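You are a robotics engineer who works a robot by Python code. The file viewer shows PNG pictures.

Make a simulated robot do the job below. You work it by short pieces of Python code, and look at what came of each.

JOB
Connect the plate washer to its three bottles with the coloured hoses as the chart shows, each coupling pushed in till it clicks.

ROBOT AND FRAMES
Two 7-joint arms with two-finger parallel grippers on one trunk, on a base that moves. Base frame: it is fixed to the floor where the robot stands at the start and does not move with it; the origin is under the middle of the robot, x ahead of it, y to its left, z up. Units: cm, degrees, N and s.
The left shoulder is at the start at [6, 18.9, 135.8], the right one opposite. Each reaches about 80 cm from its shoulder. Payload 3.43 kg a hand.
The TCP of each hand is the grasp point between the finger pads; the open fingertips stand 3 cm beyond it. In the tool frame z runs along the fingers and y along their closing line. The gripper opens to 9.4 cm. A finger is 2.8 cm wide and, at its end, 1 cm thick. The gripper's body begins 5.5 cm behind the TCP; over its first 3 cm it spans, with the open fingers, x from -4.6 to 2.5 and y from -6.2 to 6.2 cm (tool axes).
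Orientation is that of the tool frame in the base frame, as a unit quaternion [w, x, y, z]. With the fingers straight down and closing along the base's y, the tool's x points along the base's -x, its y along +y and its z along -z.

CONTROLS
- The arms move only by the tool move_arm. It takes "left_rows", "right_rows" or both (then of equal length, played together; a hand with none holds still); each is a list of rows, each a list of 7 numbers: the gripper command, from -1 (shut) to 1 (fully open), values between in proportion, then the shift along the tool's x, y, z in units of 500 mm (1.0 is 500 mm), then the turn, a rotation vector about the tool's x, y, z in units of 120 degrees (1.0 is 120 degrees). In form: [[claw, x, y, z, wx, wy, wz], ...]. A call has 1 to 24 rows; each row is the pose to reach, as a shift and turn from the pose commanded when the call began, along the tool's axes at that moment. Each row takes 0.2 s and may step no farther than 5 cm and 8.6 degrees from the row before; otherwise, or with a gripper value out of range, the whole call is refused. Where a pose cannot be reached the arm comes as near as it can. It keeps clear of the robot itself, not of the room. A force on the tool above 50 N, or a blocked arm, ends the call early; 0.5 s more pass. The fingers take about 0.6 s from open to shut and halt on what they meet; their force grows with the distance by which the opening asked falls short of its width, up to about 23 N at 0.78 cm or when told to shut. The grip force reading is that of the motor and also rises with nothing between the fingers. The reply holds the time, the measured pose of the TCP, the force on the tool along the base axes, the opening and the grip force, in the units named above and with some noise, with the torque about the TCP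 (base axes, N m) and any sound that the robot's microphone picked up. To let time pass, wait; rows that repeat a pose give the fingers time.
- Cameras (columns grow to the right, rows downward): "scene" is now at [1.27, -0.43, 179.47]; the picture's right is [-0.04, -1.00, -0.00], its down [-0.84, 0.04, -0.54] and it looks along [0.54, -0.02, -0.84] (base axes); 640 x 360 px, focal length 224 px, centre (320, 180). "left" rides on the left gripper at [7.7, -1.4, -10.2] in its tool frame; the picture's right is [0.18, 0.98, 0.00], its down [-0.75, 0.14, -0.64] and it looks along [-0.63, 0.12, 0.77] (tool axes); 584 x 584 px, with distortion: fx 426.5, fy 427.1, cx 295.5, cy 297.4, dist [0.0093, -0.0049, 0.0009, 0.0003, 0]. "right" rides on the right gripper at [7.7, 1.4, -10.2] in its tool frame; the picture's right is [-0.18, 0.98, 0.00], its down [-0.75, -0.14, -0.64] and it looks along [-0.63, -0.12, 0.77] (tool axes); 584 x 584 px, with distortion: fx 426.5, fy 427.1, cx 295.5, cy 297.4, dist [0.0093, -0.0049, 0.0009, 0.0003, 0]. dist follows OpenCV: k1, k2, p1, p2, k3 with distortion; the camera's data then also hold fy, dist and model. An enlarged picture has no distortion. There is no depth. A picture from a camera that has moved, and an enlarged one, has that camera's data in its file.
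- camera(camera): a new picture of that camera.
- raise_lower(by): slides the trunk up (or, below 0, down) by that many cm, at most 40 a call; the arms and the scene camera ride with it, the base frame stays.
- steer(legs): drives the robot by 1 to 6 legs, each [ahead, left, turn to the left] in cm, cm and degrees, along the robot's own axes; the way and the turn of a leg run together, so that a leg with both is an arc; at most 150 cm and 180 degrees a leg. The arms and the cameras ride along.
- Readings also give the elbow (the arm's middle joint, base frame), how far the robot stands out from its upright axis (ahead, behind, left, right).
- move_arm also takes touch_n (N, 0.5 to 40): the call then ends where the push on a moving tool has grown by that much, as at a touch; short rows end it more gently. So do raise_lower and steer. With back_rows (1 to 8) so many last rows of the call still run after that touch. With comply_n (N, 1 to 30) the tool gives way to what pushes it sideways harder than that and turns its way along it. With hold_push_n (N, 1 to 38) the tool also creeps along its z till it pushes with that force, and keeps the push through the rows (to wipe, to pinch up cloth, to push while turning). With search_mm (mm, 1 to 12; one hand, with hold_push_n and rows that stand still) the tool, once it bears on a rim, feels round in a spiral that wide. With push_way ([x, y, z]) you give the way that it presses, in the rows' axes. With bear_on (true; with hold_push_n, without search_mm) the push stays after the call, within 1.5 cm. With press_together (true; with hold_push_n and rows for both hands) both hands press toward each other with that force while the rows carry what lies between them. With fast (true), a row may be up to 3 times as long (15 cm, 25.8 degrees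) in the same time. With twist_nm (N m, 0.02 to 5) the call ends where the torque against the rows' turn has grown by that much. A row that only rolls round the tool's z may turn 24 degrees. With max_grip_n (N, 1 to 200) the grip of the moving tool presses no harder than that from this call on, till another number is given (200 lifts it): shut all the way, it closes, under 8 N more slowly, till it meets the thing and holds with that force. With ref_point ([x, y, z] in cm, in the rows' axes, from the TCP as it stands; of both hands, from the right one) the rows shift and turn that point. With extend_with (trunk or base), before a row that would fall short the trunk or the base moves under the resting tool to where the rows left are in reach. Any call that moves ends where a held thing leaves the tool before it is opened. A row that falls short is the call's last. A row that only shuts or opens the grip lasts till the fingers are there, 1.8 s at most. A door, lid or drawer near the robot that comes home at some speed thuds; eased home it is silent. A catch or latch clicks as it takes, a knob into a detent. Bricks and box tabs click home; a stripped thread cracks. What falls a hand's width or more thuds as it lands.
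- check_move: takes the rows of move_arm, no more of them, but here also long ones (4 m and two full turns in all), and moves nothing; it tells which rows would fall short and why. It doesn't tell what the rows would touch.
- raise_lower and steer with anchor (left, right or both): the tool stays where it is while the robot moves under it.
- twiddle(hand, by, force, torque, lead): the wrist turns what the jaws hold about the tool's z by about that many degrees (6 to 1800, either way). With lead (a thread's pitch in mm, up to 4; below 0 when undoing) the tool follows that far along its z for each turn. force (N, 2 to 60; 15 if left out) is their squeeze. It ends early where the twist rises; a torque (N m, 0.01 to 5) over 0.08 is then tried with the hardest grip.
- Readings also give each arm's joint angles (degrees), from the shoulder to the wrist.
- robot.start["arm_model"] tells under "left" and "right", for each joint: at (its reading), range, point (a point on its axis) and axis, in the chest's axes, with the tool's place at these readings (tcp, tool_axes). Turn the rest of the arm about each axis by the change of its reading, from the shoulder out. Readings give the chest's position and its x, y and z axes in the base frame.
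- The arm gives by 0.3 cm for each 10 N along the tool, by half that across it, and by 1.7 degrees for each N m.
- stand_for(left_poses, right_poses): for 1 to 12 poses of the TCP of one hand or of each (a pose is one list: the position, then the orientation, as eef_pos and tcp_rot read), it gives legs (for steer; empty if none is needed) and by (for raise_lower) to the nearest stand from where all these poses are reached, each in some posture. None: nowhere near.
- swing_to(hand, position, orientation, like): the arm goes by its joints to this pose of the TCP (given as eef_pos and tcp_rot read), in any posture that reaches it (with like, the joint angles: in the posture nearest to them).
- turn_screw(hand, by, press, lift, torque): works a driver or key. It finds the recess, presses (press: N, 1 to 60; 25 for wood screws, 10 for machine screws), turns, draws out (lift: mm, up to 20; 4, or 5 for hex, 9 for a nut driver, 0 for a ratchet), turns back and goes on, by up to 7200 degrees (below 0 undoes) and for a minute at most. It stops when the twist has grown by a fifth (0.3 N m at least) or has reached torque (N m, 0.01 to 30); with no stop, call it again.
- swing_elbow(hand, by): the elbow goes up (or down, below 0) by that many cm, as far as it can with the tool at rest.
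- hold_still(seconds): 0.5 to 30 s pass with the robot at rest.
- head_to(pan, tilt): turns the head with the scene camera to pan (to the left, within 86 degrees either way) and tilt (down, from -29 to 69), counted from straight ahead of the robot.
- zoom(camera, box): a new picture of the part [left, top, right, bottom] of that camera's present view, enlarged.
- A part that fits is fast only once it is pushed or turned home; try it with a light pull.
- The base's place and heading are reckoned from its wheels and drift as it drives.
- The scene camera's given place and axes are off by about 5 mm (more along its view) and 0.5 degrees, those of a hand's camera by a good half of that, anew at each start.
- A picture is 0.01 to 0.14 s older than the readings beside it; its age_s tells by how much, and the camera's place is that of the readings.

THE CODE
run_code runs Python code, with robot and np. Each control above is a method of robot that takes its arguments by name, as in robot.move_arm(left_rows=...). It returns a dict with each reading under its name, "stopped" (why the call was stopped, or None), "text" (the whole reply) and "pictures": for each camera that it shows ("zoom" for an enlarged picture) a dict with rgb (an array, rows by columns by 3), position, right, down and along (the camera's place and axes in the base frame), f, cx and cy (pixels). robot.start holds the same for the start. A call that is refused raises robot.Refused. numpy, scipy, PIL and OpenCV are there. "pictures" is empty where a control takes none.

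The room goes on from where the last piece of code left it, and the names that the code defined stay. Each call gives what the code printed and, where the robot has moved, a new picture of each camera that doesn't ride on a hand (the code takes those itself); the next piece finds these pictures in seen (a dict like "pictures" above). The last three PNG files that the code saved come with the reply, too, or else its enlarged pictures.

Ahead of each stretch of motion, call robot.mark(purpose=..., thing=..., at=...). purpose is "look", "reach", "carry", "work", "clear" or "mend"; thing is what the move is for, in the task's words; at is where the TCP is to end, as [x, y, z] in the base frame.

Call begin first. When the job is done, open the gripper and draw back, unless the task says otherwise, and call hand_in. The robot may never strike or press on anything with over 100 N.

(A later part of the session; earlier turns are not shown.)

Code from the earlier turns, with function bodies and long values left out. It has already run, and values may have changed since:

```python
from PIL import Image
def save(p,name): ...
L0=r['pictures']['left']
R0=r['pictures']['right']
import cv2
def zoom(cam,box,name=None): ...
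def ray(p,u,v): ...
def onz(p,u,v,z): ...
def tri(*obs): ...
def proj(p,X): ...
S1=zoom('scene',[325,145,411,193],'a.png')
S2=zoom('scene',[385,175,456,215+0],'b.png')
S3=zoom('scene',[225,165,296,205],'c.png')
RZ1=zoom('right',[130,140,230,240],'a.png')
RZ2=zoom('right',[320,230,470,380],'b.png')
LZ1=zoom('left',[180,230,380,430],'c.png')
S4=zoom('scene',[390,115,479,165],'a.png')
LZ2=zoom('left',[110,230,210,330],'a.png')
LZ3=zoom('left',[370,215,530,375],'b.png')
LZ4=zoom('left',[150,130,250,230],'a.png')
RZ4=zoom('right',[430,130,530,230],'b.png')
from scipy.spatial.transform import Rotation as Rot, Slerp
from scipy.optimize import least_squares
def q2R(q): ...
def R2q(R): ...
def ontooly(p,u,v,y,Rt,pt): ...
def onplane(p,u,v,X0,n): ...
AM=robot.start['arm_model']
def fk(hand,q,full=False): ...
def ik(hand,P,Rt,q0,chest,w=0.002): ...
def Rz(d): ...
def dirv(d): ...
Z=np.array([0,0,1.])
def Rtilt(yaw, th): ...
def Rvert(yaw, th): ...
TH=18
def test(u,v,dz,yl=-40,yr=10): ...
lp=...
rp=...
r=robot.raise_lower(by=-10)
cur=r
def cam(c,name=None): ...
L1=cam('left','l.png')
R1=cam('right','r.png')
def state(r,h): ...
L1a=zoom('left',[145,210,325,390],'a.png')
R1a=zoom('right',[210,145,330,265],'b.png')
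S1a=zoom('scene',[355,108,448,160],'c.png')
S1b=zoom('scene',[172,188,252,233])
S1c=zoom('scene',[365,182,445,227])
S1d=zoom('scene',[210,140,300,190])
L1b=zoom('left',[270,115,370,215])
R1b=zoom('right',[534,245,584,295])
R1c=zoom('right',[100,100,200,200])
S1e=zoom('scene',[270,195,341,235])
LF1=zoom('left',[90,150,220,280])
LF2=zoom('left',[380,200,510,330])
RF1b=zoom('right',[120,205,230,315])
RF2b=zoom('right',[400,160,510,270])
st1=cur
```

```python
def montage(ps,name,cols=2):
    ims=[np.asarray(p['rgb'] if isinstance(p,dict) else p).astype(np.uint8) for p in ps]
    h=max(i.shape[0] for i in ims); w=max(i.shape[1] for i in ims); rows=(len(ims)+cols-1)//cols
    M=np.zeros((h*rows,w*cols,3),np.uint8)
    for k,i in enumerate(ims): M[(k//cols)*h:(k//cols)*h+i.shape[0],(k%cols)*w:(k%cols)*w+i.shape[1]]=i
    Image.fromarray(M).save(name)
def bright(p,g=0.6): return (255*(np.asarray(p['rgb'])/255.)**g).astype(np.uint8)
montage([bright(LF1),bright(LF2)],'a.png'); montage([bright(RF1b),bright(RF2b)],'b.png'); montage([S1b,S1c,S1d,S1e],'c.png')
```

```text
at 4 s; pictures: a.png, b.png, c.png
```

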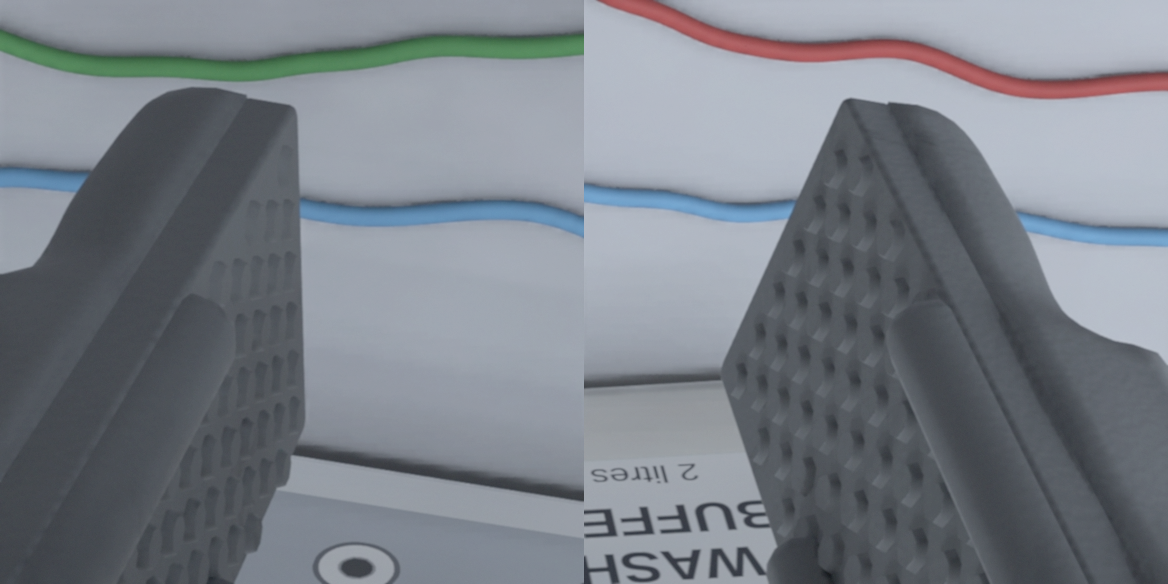

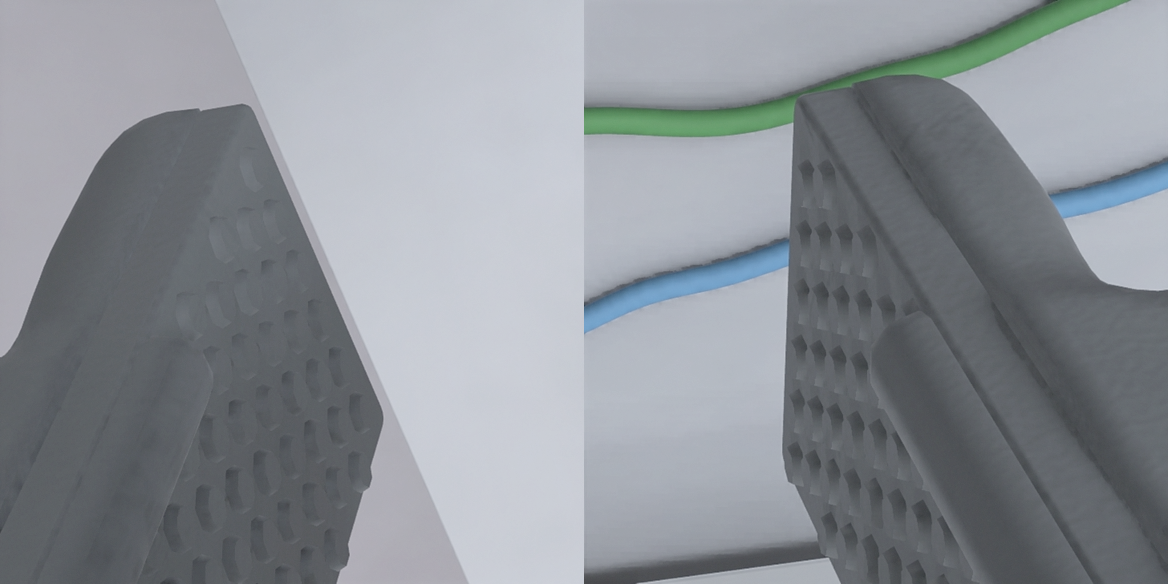

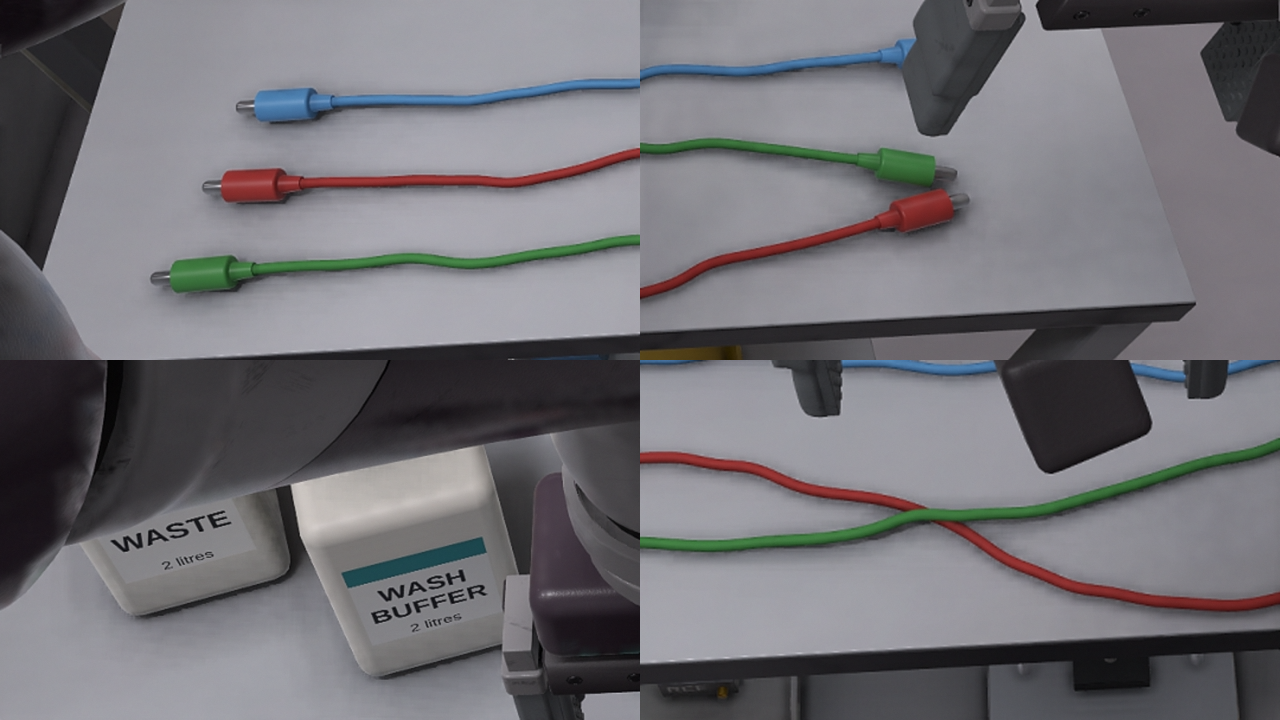

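```python
montage([L1b,R1b,R1c],'a.png',3)
def camR(p):
    M=np.array([p['right'],p['down'],p['along']],float).T; U,_,Vt=np.linalg.svd(M); return U@Vt
def mount(h):
    s=1 if h=='left' else -1; ya=np.radians(10.57); pi=np.radians(39.92)
    right=np.array([s*np.sin(ya),np.cos(ya),0]); along=np.array([-np.sin(pi)*np.cos(ya),s*np.sin(pi)*np.sin(ya),np.cos(pi)])
    return np.array([7.67,-s*1.43,-10.18]),np.array([right,np.cross(along,right),along]).T
def toolpose(p,h):
    t,Rm=mount(h); R=camR(p)@Rm.T; return np.array(p['position'])-R@t,R
for h,p,s in (('left',L0,robot.start),('right',R0,robot.start),('left',robot.start['pictures']['left'],robot.start),('right',robot.start['pictures']['right'],robot.start),('left',L1,st1),('right',R1,st1)):
    P,R=toolpose(p,h); P2,R2=state(s,h); print(h,P,P2,np.degrees(Rot.from_matrix(R2.T@R).as_rotvec()))
```

```text
left [ 28.76   1.61 133.37] [ 28.6    1.55 133.47] [-0.12 -0.07  0.05]
right [ 30.37 -28.21 128.26] [ 30.35 -28.24 128.23] [-0.07 -0.02  0.07]
left [ 28.76   1.61 133.37] [ 28.6    1.55 133.47] [-0.12 -0.07  0.05]
right [ 30.37 -28.21 128.26] [ 30.35 -28.24 128.23] [-0.07 -0.02  0.07]
left [ 38.09 -10.72 123.43] [ 37.83 -10.95 123.41] [-0.08  0.01  0.18]
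right [ 34.09 -40.37 118.3 ] [ 34.15 -40.32 118.21] [-0.04  0.01  0.03]
at 4 s; pictures: a.png
```

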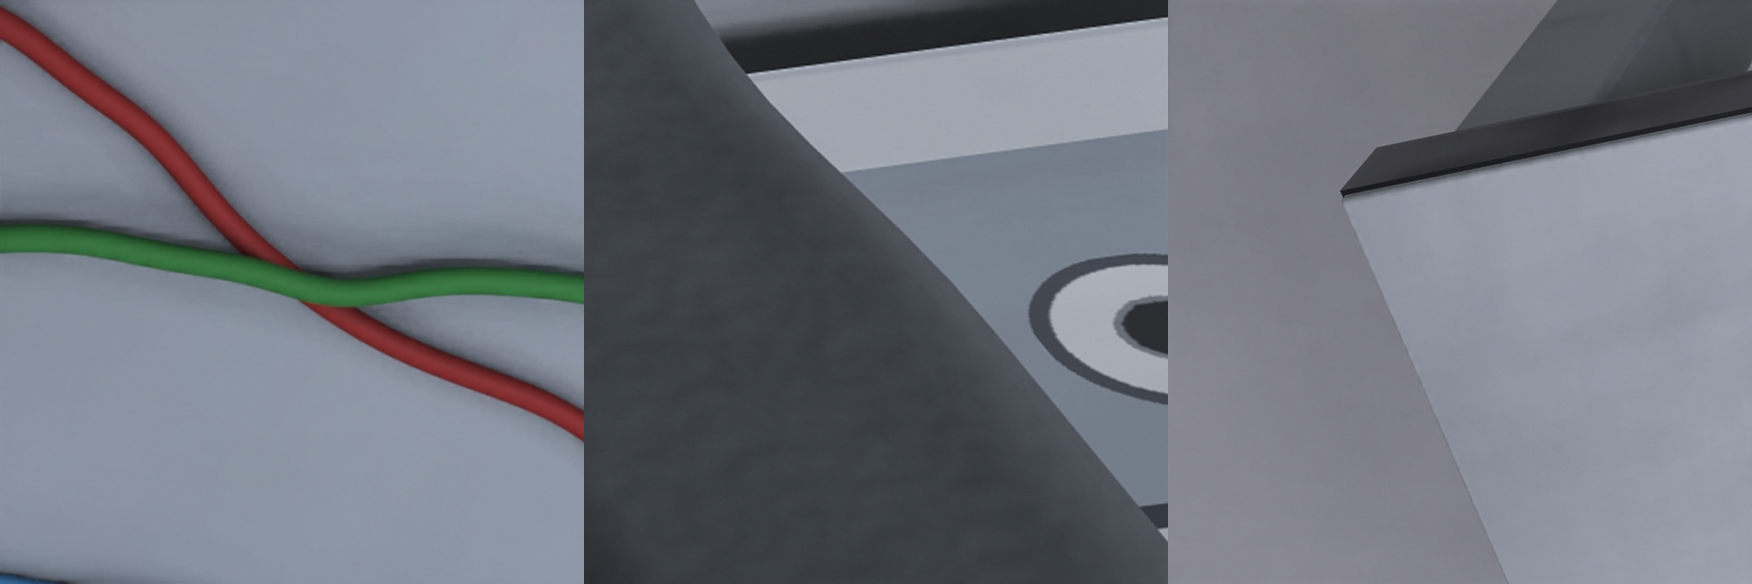

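```python
OBS=[]; FOBS=[]
def nrm(p,u,v):
    o,d=ray(p,u,v); M=np.array([p['right'],p['down'],p['along']],float).T
    d=np.linalg.solve(M,d); return d[:2]/d[2]
def add(c,view,p,pts,ep=1,sig=0.0012):
    for k,(u,v) in pts.items(): OBS.append(dict(c=c,view=c+view,o=np.array(p['position'],float),R=camR(p),n=nrm(p,u,v),k=k,ep=ep,sig=sig))
def addf(c,p,u,v,sx,y): FOBS.append(dict(c=c,n=nrm(p,u,v),sx=sx,y=y))
add('scene','0',S1,{'A':(146,170),'B':(249,183),'OUT':(352,196)},0)
add('scene','0',S2,{'rRt':(397,322),'gRt':(388,296),'rRr':(300,329),'gRr':(289,265),'bRr':(331,169),'bRt':(426,177)},0)
add('scene','0',S3,{'bLr':(349,114),'bLt':(262,105),'rLr':(315,182),'rLt':(227,173),'gLr':(264,253),'gLt':(174,246),'cL':(44,304)},0)
add('scene','0',S4,{'rinse':(361,124)},0)
add('right','0',RZ1,{'rRt':(112,214),'gRt':(139,276),'rRr':(329,171),'gRr':(363,325),'bRr':(293,556)},0)
add('right','0',RZ2,{'A':(489,256),'B':(306,253),'OUT':(122,250)},0)
add('right','0',RZ4,{'X':(297,286)},0,0.004)
add('right','0',R0,{'cR':(55,126)},0,0.003)
add('left','0',LZ2,{'A':(259,301),'pb':(411,276),'lt':(328,447)},0)
add('left','0',LZ3,{'bLr':(116,297),'cL':(527,152)},0)
add('left','0',LZ4,{'X':(298,328)},0,0.004)
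add('left','0',LZ1,{'wb1':(271,296),'wb2':(118,283)},0)
add('left','1',L1a,{'A':(433.5,270),'B':(259,243),'OUT':(79.5,216),'pb':(519,238),'lt':(505,361)})
add('left','1',L1b,{'X':(303,288)},1,0.004)
add('right','1',R1a,{'rRt':(181,147),'gRt':(208,204),'bRt':(171,507),'rRr':(398,57),'gRr':(441,217),'bRr':(377,472)})
add('right','1',R1b,{'OUT':(592,329)},1,0.002)
add('right','1',R1c,{'cR':(173,193)})
add('scene','1',S1a,{'rinse':(336,76)})
add('scene','1',S1b,{'bLt':(237,107),'bLr':(331,102),'rLt':(203,187),'rLr':(301,183),'gLt':(152,279),'gLr':(253,269)})
add('scene','1',S1c,{'gRt':(316,174),'rRt':(328,199),'gRr':(218,159),'rRr':(236,223),'bRr':(240,56),'cR':(555,303)})
add('scene','1',S1d,{'wb1':(347,229),'wb2':(486,193)})
add('scene','1',S1e,{'X':(289,154)},1,0.004)
addf('left',LF1,296,106,1,-4.7); addf('left',LF1,305,430,-1,-4.7); addf('left',LF2,263,98,1,4.7); addf('left',LF2,137,370,-1,4.7)
addf('right',RF1b,249,104,1,-4.69); addf('right',RF1b,384,417,-1,-4.69); addf('right',RF2b,211,96,1,4.69); addf('right',RF2b,198,466,-1,4.69)
CAMS=['scene','left','right']; CAL={c:np.zeros(6) for c in CAMS}; LM={}
def BA(verbose=True):
    global ZP,FW,FZ,EP0
    ks=sorted({o['k'] for o in OBS}); ks=[k for k in ks if sum(o['k']==k for o in OBS)>1 or (k[0] in 'rgb' and k[1] in 'LR')]
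    vs=sorted({o['view'] for o in OBS}); ob=[o for o in OBS if o['k'] in ks]
    for k in ks:
        if k not in LM:
            o=[o for o in ob if o['k']==k][-1]; d=o['R']@np.r_[o['n'],1]; LM[k]=o['o']+d*(92-o['o'][2])/d[2]
    x0=np.r_[np.concatenate([CAL[c] for c in CAMS]),np.zeros(3),87.5,1.35,3.0,np.concatenate([LM[k] for k in ks]),np.zeros(6*len(vs))]
    ki={k:24+3*i for i,k in enumerate(ks)}; vi={v:24+3*len(ks)+6*i for i,v in enumerate(vs)}
    O=np.array([o['o'] for o in ob]); RR=np.array([o['R'] for o in ob]); N=np.array([o['n'] for o in ob]); SG=np.array([o['sig'] for o in ob])
    KI=np.array([ki[o['k']] for o in ob])[:,None]+np.arange(3); VI=np.array([vi[o['view']] for o in ob])[:,None]+np.arange(6); CI=np.array([6*CAMS.index(o['c']) for o in ob])[:,None]+np.arange(6); E0=np.array([o['ep']==0 for o in ob])
    pl=[ki[k]+2 for k in ks if k[0] in 'rgb' and k[1] in 'LR']
    def f(x):
        X=x[KI].copy(); X[E0]=X[E0]@Rz(x[20]).T+np.r_[x[18:20],0]
        c=x[CI]+x[VI]
        Y=np.einsum('nji,nj->ni',RR,X-O)-c[:,:3]; Y=Rot.from_rotvec(np.radians(c[:,3:])).inv().apply(Y)
        res=[((Y[:,:2]/Y[:,2:]-N)/SG[:,None]).ravel()]
        for o in FOBS:
            t,Rm=mount(o['c']); c=x[6*CAMS.index(o['c']):][:6]
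            Y=Rot.from_rotvec(np.radians(c[3:])).inv().apply(Rm.T@(np.array([o['sx']*x[22],o['y'],x[23]])-t)-c[:3]); res.append((Y[:2]/Y[2]-o['n'])/0.002)
        res+= [x[:6]/0.6,x[6:18]/0.3,x[18:21]/0.4,[(x[22]-1.35)/0.1,(x[23]-3.0)/0.1],x[24+3*len(ks):]/0.04,(x[pl]-x[21])/0.1]
        return np.concatenate(res)
    s=least_squares(f,x0,loss='soft_l1',f_scale=2.5); x=s.x
    C=np.sqrt(np.diag(np.linalg.pinv(s.jac.T@s.jac)))
    for i,c in enumerate(CAMS): CAL[c]=x[6*i:6*i+6]
    for k in ks: LM[k]=x[ki[k]:ki[k]+3]
    ZP,FW,FZ=x[21:24]; EP0=x[18:21]
    print('rms',np.sqrt(np.mean(s.fun**2)).round(2),'ep0',x[18:21],'ZP,FW,FZ',x[21:24],C[21:24])
    for i,c in enumerate(CAMS): print(c,CAL[c],C[6*i:6*i+6])
    for k in ks:
        if verbose is True or (verbose and k in verbose): print(k,LM[k],C[ki[k]:ki[k]+3])
    for o,e in zip(ob,s.fun[:2*len(ob)].reshape(-1,2)):
        if np.linalg.norm(e)>2.5: print('big',o['view'],o['k'],e)
    print('fing',s.fun[2*len(ob):2*len(ob)+2*len(FOBS)])
BA()
```

```text
rms 3.1 ep0 [ 0.04 -0.24 -0.28] ZP,FW,FZ [87.2   1.35  2.96] [0.38 0.01 0.09]
scene [-1.05  0.24  0.12  0.01 -0.24  0.49] [0.4  0.43 0.34 0.26 0.21 0.14]
left [ 0.09 -0.19  0.25  0.16 -0.31  0.02] [0.06 0.08 0.08 0.2  0.21 0.13]
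right [-0.28 -0.21 -0.21  0.15 -0.15 -0.05] [0.07 0.08 0.08 0.22 0.24 0.14]
A [ 63.24 -13.07  92.81] [0.39 0.14 0.46]
B [ 61.8  -19.48  92.97] [0.37 0.13 0.45]
OUT [ 55.28 -23.34  99.83] [0.2  0.12 0.26]
X [49.39 -7.85 87.19] [0.38 0.2  0.75]
bLr [63.29 26.75 87.2 ] [0.36 0.35 0.39]
bLt [64.15 31.52 87.19] [0.38 0.37 0.39]
bRr [ 50.46 -48.28  87.2 ] [0.24 0.21 0.39]
bRt [ 49.64 -53.2   87.18] [0.25 0.25 0.39]
cL [52.28 41.48 87.14] [0.44 0.54 0.71]
cR [ 33.98 -58.35  85.75] [0.23 0.53 0.98]
gLr [54.71 30.36 87.19] [0.33 0.36 0.39]
gLt [55.37 35.15 87.19] [0.34 0.39 0.39]
gRr [ 45.03 -44.6   87.21] [0.2  0.18 0.39]
gRt [ 43.   -49.09  87.19] [0.19 0.21 0.39]
lt [ 64.3  -10.44  96.71] [0.57 0.15 0.62]
pb [64.06 -9.84 89.83] [0.58 0.17 0.73]
rLr [58.93 28.15 87.2 ] [0.35 0.35 0.39]
rLt [59.84 32.96 87.2 ] [0.36 0.38 0.39]
rRr [ 41.48 -44.13  87.19] [0.18 0.17 0.38]
rRt [ 41.58 -49.08  87.2 ] [0.18 0.21 0.39]
rinse [ 55.91 -43.43 121.96] [19.75 16.06 20.69]
wb1 [65.4   5.36 97.67] [0.82 0.25 0.89]
wb2 [66.18 -2.39 97.41] [0.74 0.2  0.81]
big scene0 OUT [-1.36  3.33]
big right0 OUT [44.89  0.27]
big right1 OUT [-1.83  3.53]
fing [ 0.3   0.19  0.25 -0.75 -0.35 -0.24  0.02  1.09 -0.42 -0.1   0.06  0.62
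 -0.21  0.03  0.28 -0.81]
at 4 s; pictures: none, as the robot has not moved
```

```python
for o in OBS:
    if o['view']=='right1' and o['k']=='OUT': o['k']='B'
LM['OUT']=np.array([60.4,-25.8,93.])
BA()
def cor(p,c):
    q=dict(p); R=camR(p); q['position']=np.array(p['position'])+R@CAL[c][:3]
    R=R@Rot.from_rotvec(np.radians(CAL[c][3:])).as_matrix(); q['right'],q['down'],q['along']=R[:,0],R[:,1],R[:,2]; return q
def now(h): return toolpose(cam(h),h)
def g2c(w): return float(np.clip(w/9.4*2-1,-1,1))
def mkrows(P0,R0,poses,grips):
    rows=[]
    for (P,R),g in zip(poses,grips):
        rows.append([float(g)]+[float(a) for a in R0.T@(P-P0)/50]+[float(a) for a in np.degrees(Rot.from_matrix(R0.T@R).as_rotvec())/120])
    return rows
def bez(pts,s):
    pts=[np.array(p,float) for p in pts]
    while len(pts)>1: pts=[a+(b-a)*s for a,b in zip(pts[:-1],pts[1:])]
    return pts[0]
def ease(t,a=0.2):
    v=1/(1-a)
    return v*t*t/(2*a) if t<a else (1-v*(1-t)**2/(2*a) if t>1-a else v*(t-a/2))
def path(pts,R0,R1,n,r0=0.0,r1=1.0):
    sl=Slerp([0,1],Rot.from_matrix([R0,R1])); out=[]
    for i in range(1,n+1):
        s=ease(i/n); out.append((bez(pts,s),sl(float(np.clip((s-r0)/(r1-r0),0,1))).as_matrix()))
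    return out
def steps(P0,R0,poses):
    a=[(P0,R0)]+list(poses)
    return round(max(np.linalg.norm(x[0]-y[0]) for x,y in zip(a[:-1],a[1:])),2),round(max(np.degrees(Rot.from_matrix(x[1].T@y[1]).magnitude()) for x,y in zip(a[:-1],a[1:])),2)
# bottle geometry from scene
c=cor(S1a,'scene'); zt=ZP-0.9
b1=onz(c,207,349,zt); b2=onz(c,358,341,zt); b3=onz(c,167,222,zt); print(b1,b2,b3)
ctr=(b2+b3)/2; o,d=ray(c,336,76); s=((ctr-o)[:2]@d[:2])/(d[:2]@d[:2]); print('rinse port ~',o+d*s,ctr)
c=cor(R1a,'right')
for k,uv in {'f1':(266,167),'f2':(264,246),'b1':(394,173),'b2':(391,253),'t1':(220,186),'t2':(220,222),'tip':(207,204),'r':(441,217),'h1':(500,204),'h2':(500,229)}.items(): print(k,onz(c,*uv,ZP))
```

```text
rms 0.29 ep0 [ 0.01 -0.13 -0.22] ZP,FW,FZ [87.99  1.35  2.97] [0.37 0.01 0.09]
scene [-0.78 -0.14 -0.04 -0.12 -0.39  0.53] [0.41 0.42 0.32 0.26 0.22 0.13]
left [ 0.06 -0.25  0.25 -0.05 -0.19  0.04] [0.06 0.08 0.08 0.2  0.19 0.13]
right [-0.32 -0.25 -0.22  0.02  0.01 -0.1 ] [0.07 0.08 0.08 0.21 0.24 0.13]
A [ 63.49 -13.09  92.74] [0.37 0.14 0.44]
B [ 62.12 -19.52  92.78] [0.28 0.12 0.34]
OUT [ 60.85 -25.96  92.72] [0.33 0.14 0.41]
X [49.61 -7.85 87.05] [0.37 0.19 0.74]
bLr [63.01 26.48 87.99] [0.36 0.34 0.38]
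bLt [63.88 31.26 87.99] [0.38 0.37 0.39]
bRr [ 50.14 -48.02  88.  ] [0.24 0.2  0.38]
bRt [ 49.32 -52.85  87.99] [0.24 0.24 0.39]
cL [52.42 41.43 87.37] [0.43 0.54 0.7 ]
cR [ 33.93 -57.94  86.58] [0.22 0.51 0.95]
gLr [54.49 30.1  87.99] [0.33 0.36 0.39]
gLt [55.15 34.88 87.99] [0.34 0.39 0.39]
gRr [ 44.79 -44.41  88.  ] [0.19 0.17 0.38]
gRt [ 42.78 -48.83  87.99] [0.18 0.2  0.38]
lt [ 64.14 -10.39  97.1 ] [0.57 0.14 0.61]
pb [63.96 -9.78 90.23] [0.58 0.16 0.72]
rLr [58.69 27.9  88.  ] [0.34 0.35 0.39]
rLt [59.6  32.69 87.99] [0.36 0.38 0.39]
rRr [ 41.29 -43.96  87.98] [0.17 0.16 0.38]
rRt [ 41.39 -48.82  88.  ] [0.17 0.2  0.38]
rinse [ 56.81 -44.23 121.29] [21.64 17.54 22.78]
wb1 [65.68  5.34 97.63] [0.79 0.25 0.86]
wb2 [66.5  -2.44 97.32] [0.72 0.19 0.79]
fing [ 0.2   0.1   0.14 -0.75 -0.17 -0.28 -0.01  0.97 -0.28 -0.31  0.07  0.44
 -0.09  0.38  0.11 -0.58]
[ 66.88 -50.77  87.09] [ 65.02 -60.92  87.09] [ 78.34 -52.48  87.09]
rinse port ~ [ 71.86 -56.49 105.43] [ 71.68 -56.7   87.09]
f1 [ 42.45 -47.39  87.99]
f2 [ 44.05 -48.16  87.99]
b1 [ 43.53 -44.98  87.99]
b2 [ 45.19 -45.71  87.99]
t1 [ 42.48 -48.45  87.99]
t2 [ 43.22 -48.79  87.99]
tip [ 42.75 -48.88  87.99]
r [ 44.8  -44.42  87.99]
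h1 [ 44.98 -43.17  87.99]
h2 [ 45.51 -43.36  87.99]
at 4 s; pictures: none, as the robot has not moved
```

```python
TH=12; ZG=2.53; GT=3.0
def grasp_pose(tip,rel,z=None):
    a=(tip-rel); a[2]=0; a/=np.linalg.norm(a); yaw=np.degrees(np.arctan2(a[1],a[0]))
    R=Rtilt(yaw,TH); g=tip-a*GT
    if z is not None: g[2]=z
    return g-R[:,2]*ZG,R,yaw
GL,RL,yl=grasp_pose(LM['bLt'],LM['bLr']); GR,RR_,yr=grasp_pose(LM['bRt'],LM['bRr']); print(GL,yl,GR,yr)
PL,QL=now('left'); PR,QR=now('right'); n=16
pl=path([PL,GL+Z*20+np.array([-5,0,0]),GL+Z*6],QL,RL,n); pr_=path([PR,GR+Z*16,GR+Z*6],QR,RR_,n)
print(steps(PL,QL,pl),steps(PR,QR,pr_))
g=[g2c(max(4.0,9.4-0.7*(i+1))) for i in range(n)]
lr=mkrows(PL,QL,pl,g); rr=mkrows(PR,QR,pr_,g)
c=robot.check_move(left_rows=lr,right_rows=rr); print(c)
```

```text
[63.25 27.79 90.46] 79.64047182837525 [ 49.91 -49.37  90.46] -99.59559884728765
(np.float64(6.15), np.float64(7.13)) (np.float64(3.0), np.float64(6.98))
{'stopped': None, 'text': 'every row is in reach', 'every row is in reach': '', 'pictures': {}}
at 4 s; pictures: scene
```

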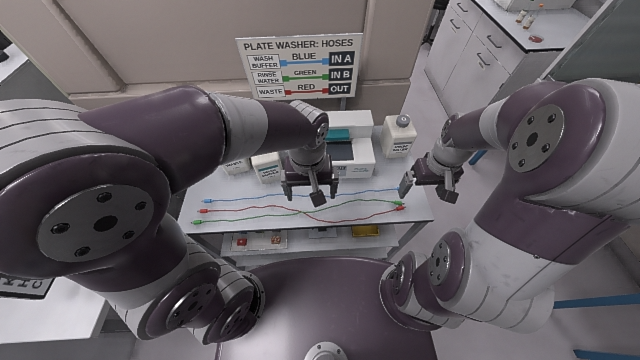

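```python
def brief(r):
    print('stopped:',r['stopped'])
    for l in r['text'].split('\n'):
        if not l.startswith(('chest axes','head','stands','robot x','trunk')): print(l)
n=20
pl=path([PL,GL+Z*20+np.array([-5,-2,0]),GL+Z*6],QL,RL,n); pr_=path([PR,GR+Z*16,GR+Z*6],QR,RR_,n)
print(steps(PL,QL,pl),steps(PR,QR,pr_))
g=[g2c(max(4.0,9.4-0.6*(i+1))) for i in range(n)]
robot.mark(purpose='reach',thing='the two couplings of the blue hose',at=[float(a) for a in GL])
r=robot.move_arm(left_rows=mkrows(PL,QL,pl,g),right_rows=mkrows(PR,QR,pr_,g)); brief(r)
L2=cam('left','l.png'); R2=cam('right','r.png')
def err(h,P,R):
    p,q=now(h); return p-P,np.degrees(Rot.from_matrix(q@R.T).as_rotvec())
print(err('left',*pl[-1]),err('right',*pr_[-1])); CMD={'left':pl[-1],'right':pr_[-1]}
```

```text
(np.float64(4.77), np.float64(5.7)) (np.float64(2.4), np.float64(5.58))
stopped: None
time: 8.8
left_eef_pos: [63.11, 27.7, 96.37]
left_tcp_rot: [0.081, -0.637, 0.764, 0.066]
left_ft_force: [0.4, -0.1, -0.3]
left_torque: [-0.03, 0.01, 0.0]
left_gripper_width: 4.01
left_gripper_force: 0.0
left_joint angles: [28.0, 53.5, 12.5, 84.7, -24.7, 25.7, 84.6]
left_elbow: [46.2, 18.68, 138.46]
right_eef_pos: [49.92, -49.17, 96.3]
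right_tcp_rot: [0.063, 0.758, 0.644, -0.081]
right_ft_force: [-0.4, 0.4, 0.5]
right_torque: [0.0, -0.02, -0.04]
right_gripper_width: 4.02
right_gripper_force: 0.0
right_joint angles: [14.6, 45.2, 25.1, 82.9, -26.5, 26.3, 97.7]
right_elbow: [36.75, -38.65, 139.21]
left joints allow a turn about the tool's z of: [250.0, -90.0]
right joints allow a turn about the tool's z of: [80.0, -270.0]
chest position: [9.93, -7.0, 125.75]
(array([-0.09, -0.09, -0.16]), array([-0.17, -0.07,  0.11])) (array([ 0.12,  0.1 , -0.07]), array([0.25, 0.4 , 0.17]))
at 9 s; pictures: scene, l.png, r.png
```

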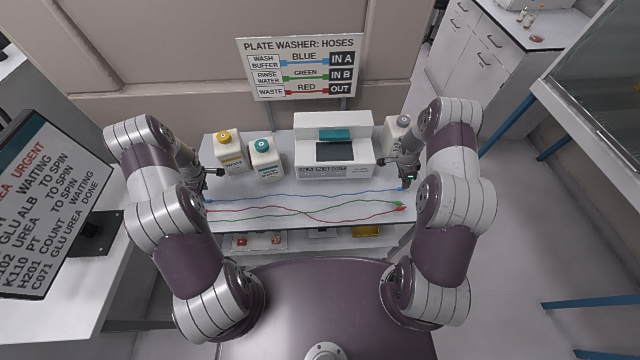

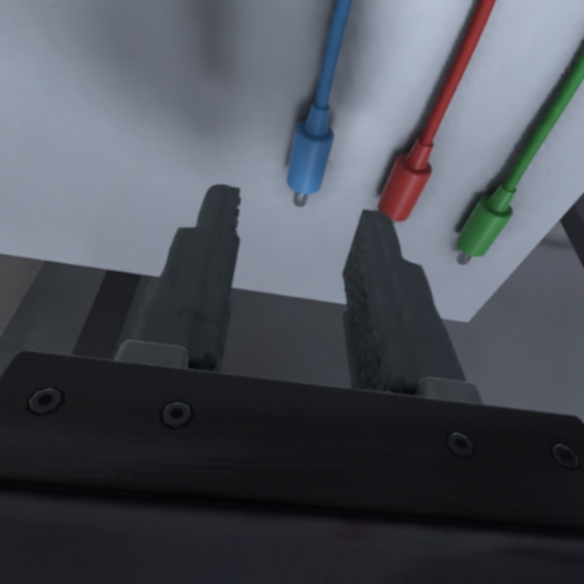

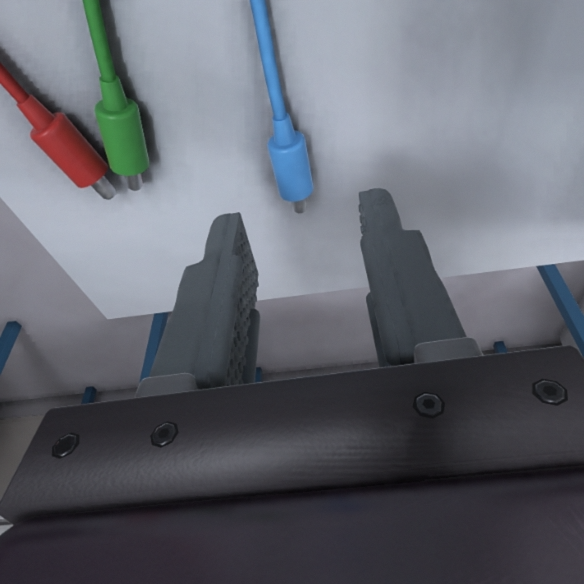

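```python
L2a=zoom('left',[245,85,385,225]); R2a=zoom('right',[220,90,360,230]); L2b=zoom('left',[365,125,535,295]); R2b=zoom('right',[5,60,165,220])
L2c=zoom('left',[430,280,510,360]); R2c=zoom('right',[70,280,150,360])
S2a=zoom('scene',[200,122,302,180]); S2b=zoom('scene',[290,150,361,190]); S2c=zoom('scene',[372,108,443,148]); S2d=zoom('scene',[245,132,281,152])
montage([L2a,R2a],'a.png'); montage([L2b,R2b,L2c,R2c],'b.png'); montage([S2a,S2b,S2c,S2d],'c.png')
```

```text
at 9 s; pictures: a.png, b.png, c.png
```

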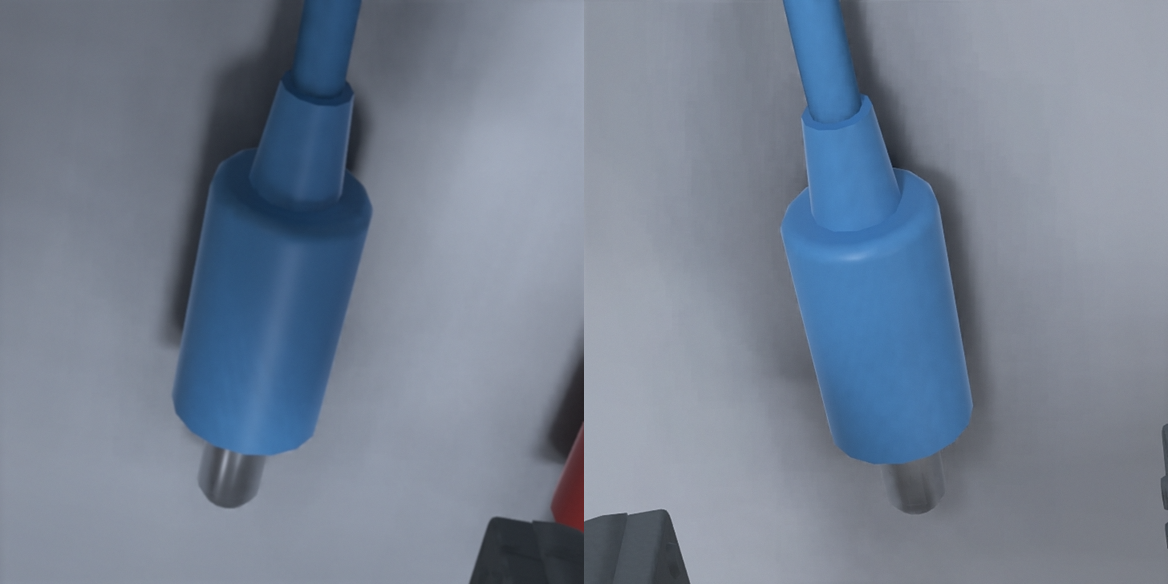

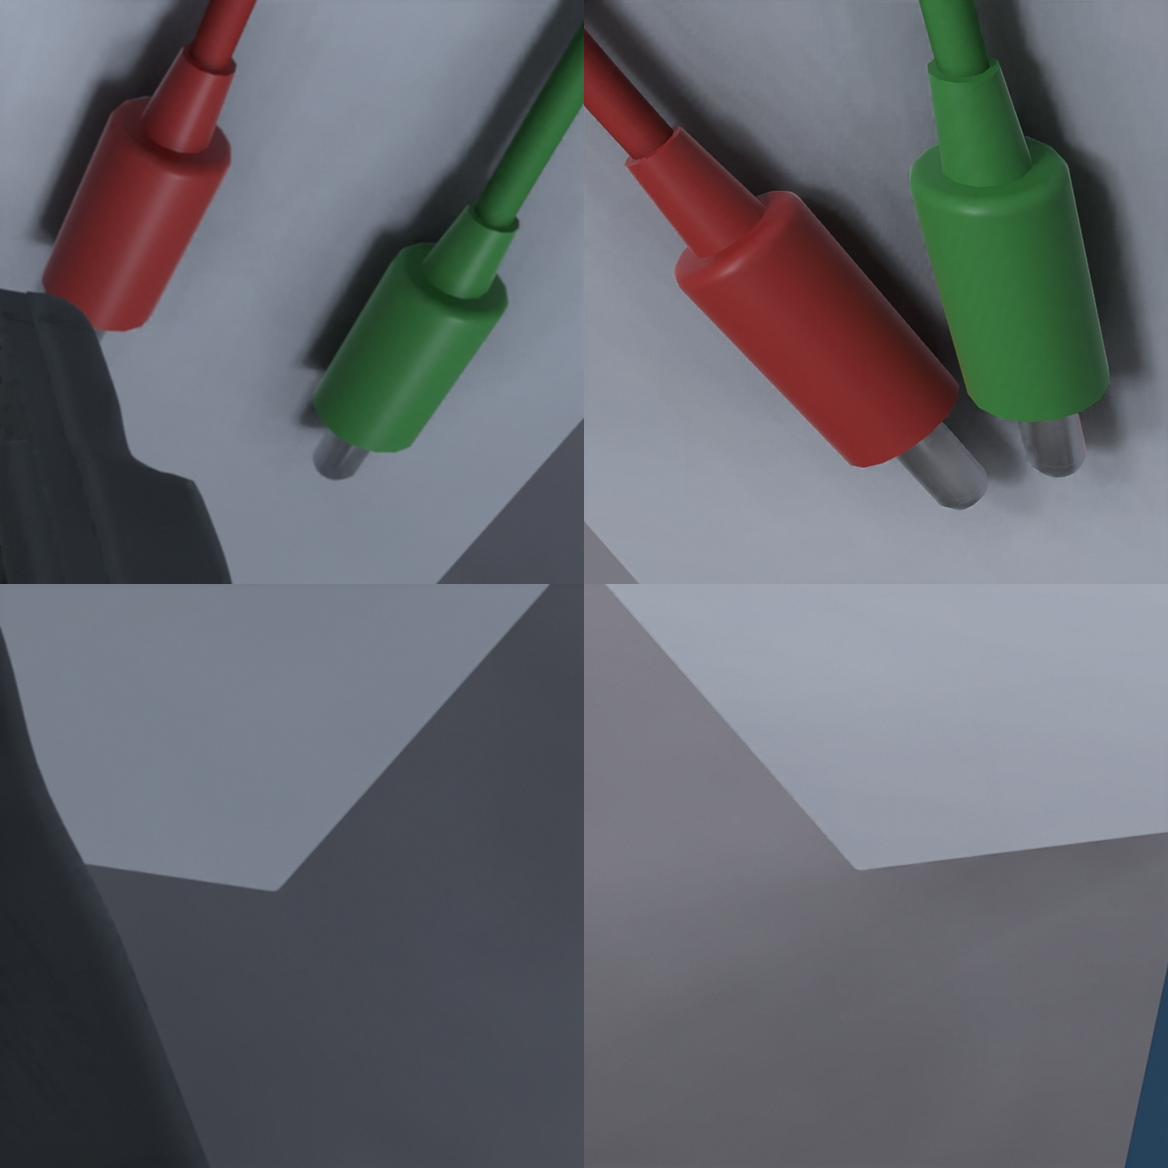

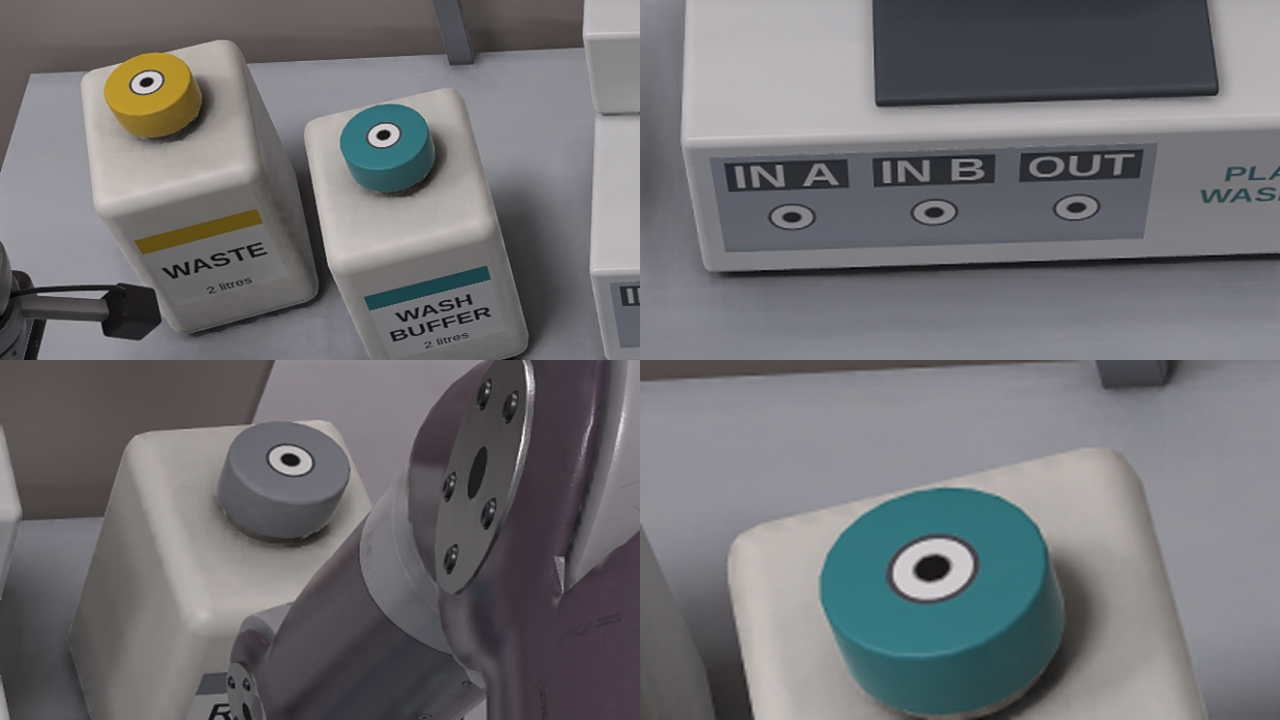

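```python
add('left','2',L2a,{'bLr':(318,88),'bLt':(228,494)},1,0.002)
add('left','2',L2b,{'rLr':(212,55),'gLr':(494,214),'gLt':(336,467)},1,0.002)
add('left','2',L2c,{'cL':(275,308)},1,0.002)
add('right','2',R2a,{'bRr':(250,107),'bRt':(331,500)},1,0.002)
add('right','2',R2b,{'gRr':(379,62),'rRr':(69,146),'gRt':(474,465),'rRt':(384,495)},1,0.002)
add('right','2',R2c,{'cR':(274,287)},1,0.002)
add('scene','2',S2b,{'A':(152,217),'B':(294,212),'OUT':(436,207.5)})
add('scene','2',S2a,{'wb1':(369,310),'wb2':(491,279)})
BA()
PROF=[(0,0.27),(0.15,0.4),(1.2,0.4),(1.2,0.9),(3.65,0.9),(3.8,0.75),(3.8,0.5),(4.9,0.38)]
def overlay(p,tip,a,img=None,col=(255,255,0)):
    img=np.ascontiguousarray(np.asarray(p['rgb']).astype(np.uint8)) if img is None else img
    a=a/np.linalg.norm(a); e1=np.cross(a,[0.3,0.5,0.8]); e1/=np.linalg.norm(e1); e2=np.cross(a,e1)
    for s,rad in PROF:
        pts=np.array([proj(p,tip-a*s+rad*(np.cos(t)*e1+np.sin(t)*e2)) for t in np.linspace(0,2*np.pi,40)])
        cv2.polylines(img,[np.round(pts*16).astype(np.int32)],True,col,1,cv2.LINE_AA,4)
    return img
montage([overlay(cor(L2a,'left'),LM['bLt'],LM['bLt']-LM['bLr']),overlay(cor(R2a,'right'),LM['bRt'],LM['bRt']-LM['bRr'])],'a.png')
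zt=ZP-0.9
c=cor(S1a,'scene'); b2=onz(c,358,341,zt); b3=onz(c,167,222,zt); ctr=(b2+b3)/2; o,d=ray(c,336,76); s=((ctr-o)[:2]@d[:2])/(d[:2]@d[:2]); print('rinse port ~',o+d*s,ctr)
c=cor(S2a,'scene')
for zz in (105,106,107): print(zz,onz(c,383,135,zz),onz(c,147,82,zz),onz(cor(S2c,'scene'),290,100,zz))
c=cor(S1d,'scene'); print(onz(c,372,320,zt),onz(c,130,258,zt),onz(c,292,218,zt),onz(cor(S2a,'scene'),530,355,zt))
```

```text
rms 0.32 ep0 [ 0.01 -0.08 -0.24] ZP,FW,FZ [88.57  1.35  2.95] [0.14 0.01 0.09]
scene [-0.68 -0.21 -0.06 -0.21 -0.4   0.46] [0.33 0.4  0.13 0.24 0.18 0.07]
left [ 0.07 -0.21  0.22  0.05 -0.23  0.06] [0.03 0.07 0.08 0.13 0.1  0.1 ]
right [-0.31 -0.21 -0.24  0.14 -0.04 -0.1 ] [0.05 0.07 0.08 0.14 0.13 0.1 ]
A [ 63.42 -13.15  92.71] [0.21 0.06 0.32]
B [ 61.99 -19.57  92.84] [0.16 0.06 0.25]
OUT [ 60.76 -26.02  92.71] [0.23 0.09 0.33]
X [49.54 -7.9  87.01] [0.31 0.14 0.66]
bLr [62.47 26.21 88.57] [0.05 0.09 0.17]
bLt [63.27 30.9  88.58] [0.06 0.12 0.16]
bRr [ 49.78 -47.85  88.53] [0.05 0.08 0.16]
bRt [ 48.93 -52.6   88.56] [0.06 0.09 0.15]
cL [52.14 41.17 87.65] [0.08 0.12 0.15]
cR [ 33.65 -57.4   87.71] [0.08 0.08 0.15]
gLr [54.06 29.77 88.52] [0.08 0.1  0.15]
gLt [54.65 34.49 88.55] [0.08 0.11 0.14]
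gRr [ 44.48 -44.27  88.55] [0.06 0.06 0.14]
gRt [ 42.46 -48.63  88.63] [0.06 0.06 0.14]
lt [ 64.09 -10.44  97.06] [0.45 0.08 0.51]
pb [63.89 -9.83 90.19] [0.46 0.09 0.61]
rLr [58.17 27.59 88.57] [0.06 0.09 0.16]
rLt [59.07 32.34 88.57] [0.14 0.13 0.17]
rRr [ 41.   -43.84  88.58] [0.07 0.05 0.13]
rRt [ 41.1  -48.64  88.6 ] [0.07 0.06 0.14]
rinse [ 59.18 -46.24 118.78] [22.2  17.99 23.42]
wb1 [65.63  5.29 97.58] [0.59 0.13 0.71]
wb2 [66.44 -2.5  97.26] [0.53 0.09 0.63]
fing [ 0.44  0.24  0.37 -0.65 -0.38 -0.36 -0.09  0.94 -0.25 -0.22  0.1   0.6
 -0.26  0.38  0.06 -0.5 ]
rinse port ~ [ 71.37 -56.17 105.89] [ 71.18 -56.39  87.67]
105 [ 73.09   1.96 105.  ] [ 81.27  16.15 105.  ] [ 72.17 -56.81 105.  ]
106 [ 72.14   1.82 106.  ] [ 80.19  15.8  106.  ] [ 71.23 -56.03 106.  ]
107 [ 71.18   1.68 107.  ] [ 79.11  15.44 107.  ] [ 70.29 -55.26 107.  ]
[65.95  6.12 87.67] [74.16 20.34 87.67] [74.78 10.29 87.67] [66.5  -3.71 87.67]
at 9 s; pictures: a.png
```

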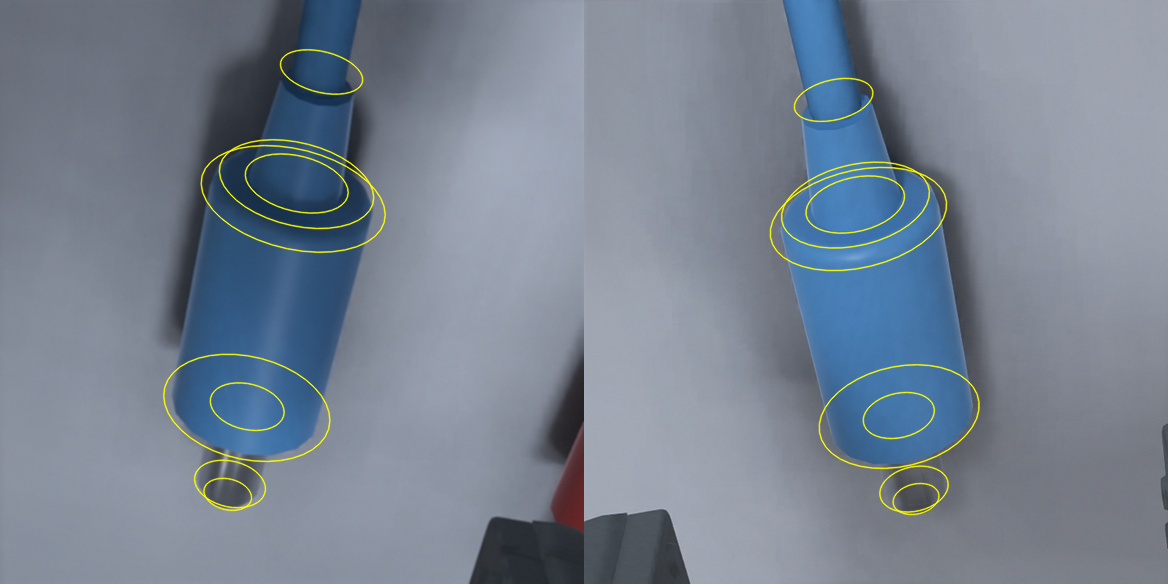

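```python
PROF=[(0,0.25),(0.15,0.37),(1.2,0.37),(1.2,0.8),(3.62,0.8),(3.78,0.66),(3.78,0.46),(4.8,0.34)]
ZG=2.55; ZA=88.52
GL,RL,yl=grasp_pose(LM['bLt'],LM['bLr'],ZA); GR,RR_,yr=grasp_pose(LM['bRt'],LM['bRr'],ZA); print(GL,yl,GR,yr)
PL,QL=now('left'); PR,QR=now('right'); n=6
pl=path([PL,GL+Z*2.5,GL],QL,RL,n); pr_=path([PR,GR+Z*2.5,GR],QR,RR_,n)
g=[g2c(4.0)]*2+[g2c(3.0)]*(n-2)
r=robot.move_arm(left_rows=mkrows(PL,QL,pl,g),right_rows=mkrows(PR,QR,pr_,g)); brief(r)
eL=err('left',*pl[-1]); eR=err('right',*pr_[-1]); print(eL,eR)
L3a=zoom('left',[200,150,400,350]); R3a=zoom('right',[200,150,400,350])
montage([overlay(cor(L3a,'left'),LM['bLt'],LM['bLt']-LM['bLr']),overlay(cor(R3a,'right'),LM['bRt'],LM['bRt']-LM['bRr'])],'a.png')
```

```text
[62.68 27.42 91.01] 80.3219177415204 [ 49.55 -49.13  91.01] -100.13688971505321
stopped: None
time: 10.4
left_eef_pos: [62.56, 27.48, 91.21]
left_tcp_rot: [0.08, -0.642, 0.76, 0.068]
left_ft_force: [-1.2, -0.9, 2.8]
left_torque: [-0.09, -0.03, -0.02]
left_gripper_width: 2.98
left_gripper_force: 0.2
left_joint angles: [27.6, 59.9, 15.5, 79.9, -30.3, 22.1, 91.4]
left_elbow: [47.93, 19.26, 134.36]
right_eef_pos: [49.48, -49.03, 91.07]
right_tcp_rot: [0.068, 0.764, 0.637, -0.078]
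right_ft_force: [-0.1, -0.7, 6.8]
right_torque: [0.04, 0.13, -0.01]
right_gripper_width: 3.02
right_gripper_force: 0.0
right_joint angles: [14.8, 51.4, 28.6, 77.8, -32.0, 21.8, 104.5]
right_elbow: [37.62, -39.17, 134.98]
left joints allow a turn about the tool's z of: [260.0, -80.0]
right joints allow a turn about the tool's z of: [70.0, -280.0]
chest position: [9.93, -7.12, 125.77]
(array([0.02, 0.07, 0.09]), array([ 0.17,  0.06, -0.04])) (array([-0.09, -0.1 ,  0.13]), array([-0.  , -0.28, -0.23]))
at 10 s; pictures: scene, a.png
```

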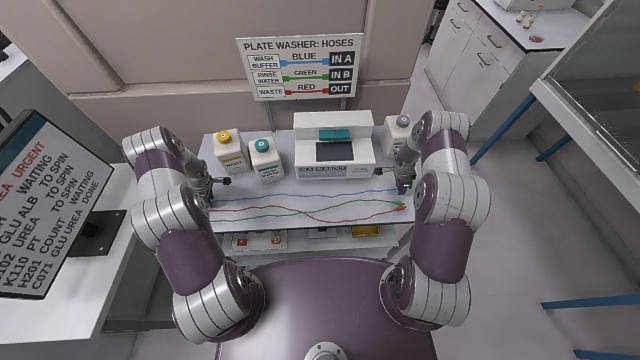

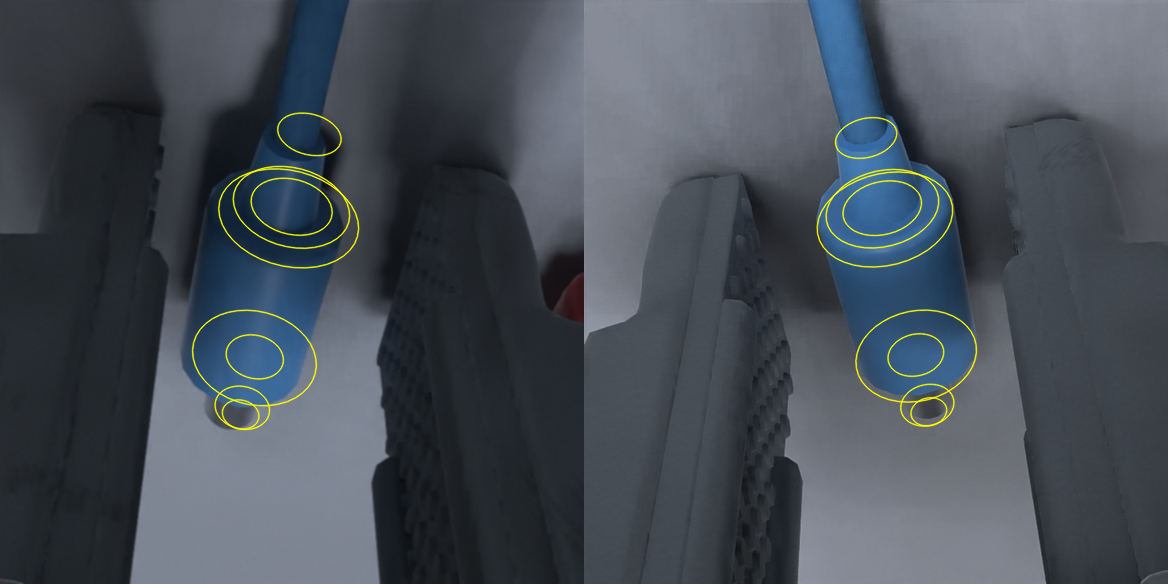

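```python
PL,QL=now('left'); PR,QR=now('right')
pl=[(PL+Z*0.15,QL)]*2; pr_=[(PR+Z*0.27,QR)]*2
g=[g2c(3.0),-1]
r=robot.move_arm(left_rows=mkrows(PL,QL,pl,g),right_rows=mkrows(PR,QR,pr_,g)); brief(r)
print(now('left')[0],now('right')[0])
L4a=zoom('left',[235,175,365,305]); R4a=zoom('right',[240,175,370,305])
montage([bright(L4a,.7),bright(R4a,.7)],'a.png')
```

```text
stopped: None
time: 11.1
left_eef_pos: [62.56, 27.46, 91.25]
left_tcp_rot: [0.079, -0.641, 0.76, 0.069]
left_ft_force: [-0.2, -0.2, -0.7]
left_torque: [-0.01, -0.02, -0.02]
left_gripper_width: 1.48
left_gripper_force: 22.8
left_joint angles: [27.7, 59.5, 15.5, 80.2, -30.3, 22.0, 91.4]
left_elbow: [47.9, 19.25, 134.51]
right_eef_pos: [49.51, -49.0, 91.08]
right_tcp_rot: [0.067, 0.763, 0.638, -0.079]
right_ft_force: [-0.1, 0.0, 1.0]
right_torque: [-0.01, 0.0, 0.0]
right_gripper_width: 1.45
right_gripper_force: 22.8
right_joint angles: [14.8, 51.1, 28.7, 78.0, -32.1, 21.8, 104.5]
right_elbow: [37.68, -38.9, 135.31]
left joints allow a turn about the tool's z of: [260.0, -80.0]
right joints allow a turn about the tool's z of: [70.0, -280.0]
chest position: [9.9, -7.11, 125.87]
[62.7  27.47 91.15] [ 49.5  -49.19  91.15]
at 11 s; pictures: scene, a.png
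```

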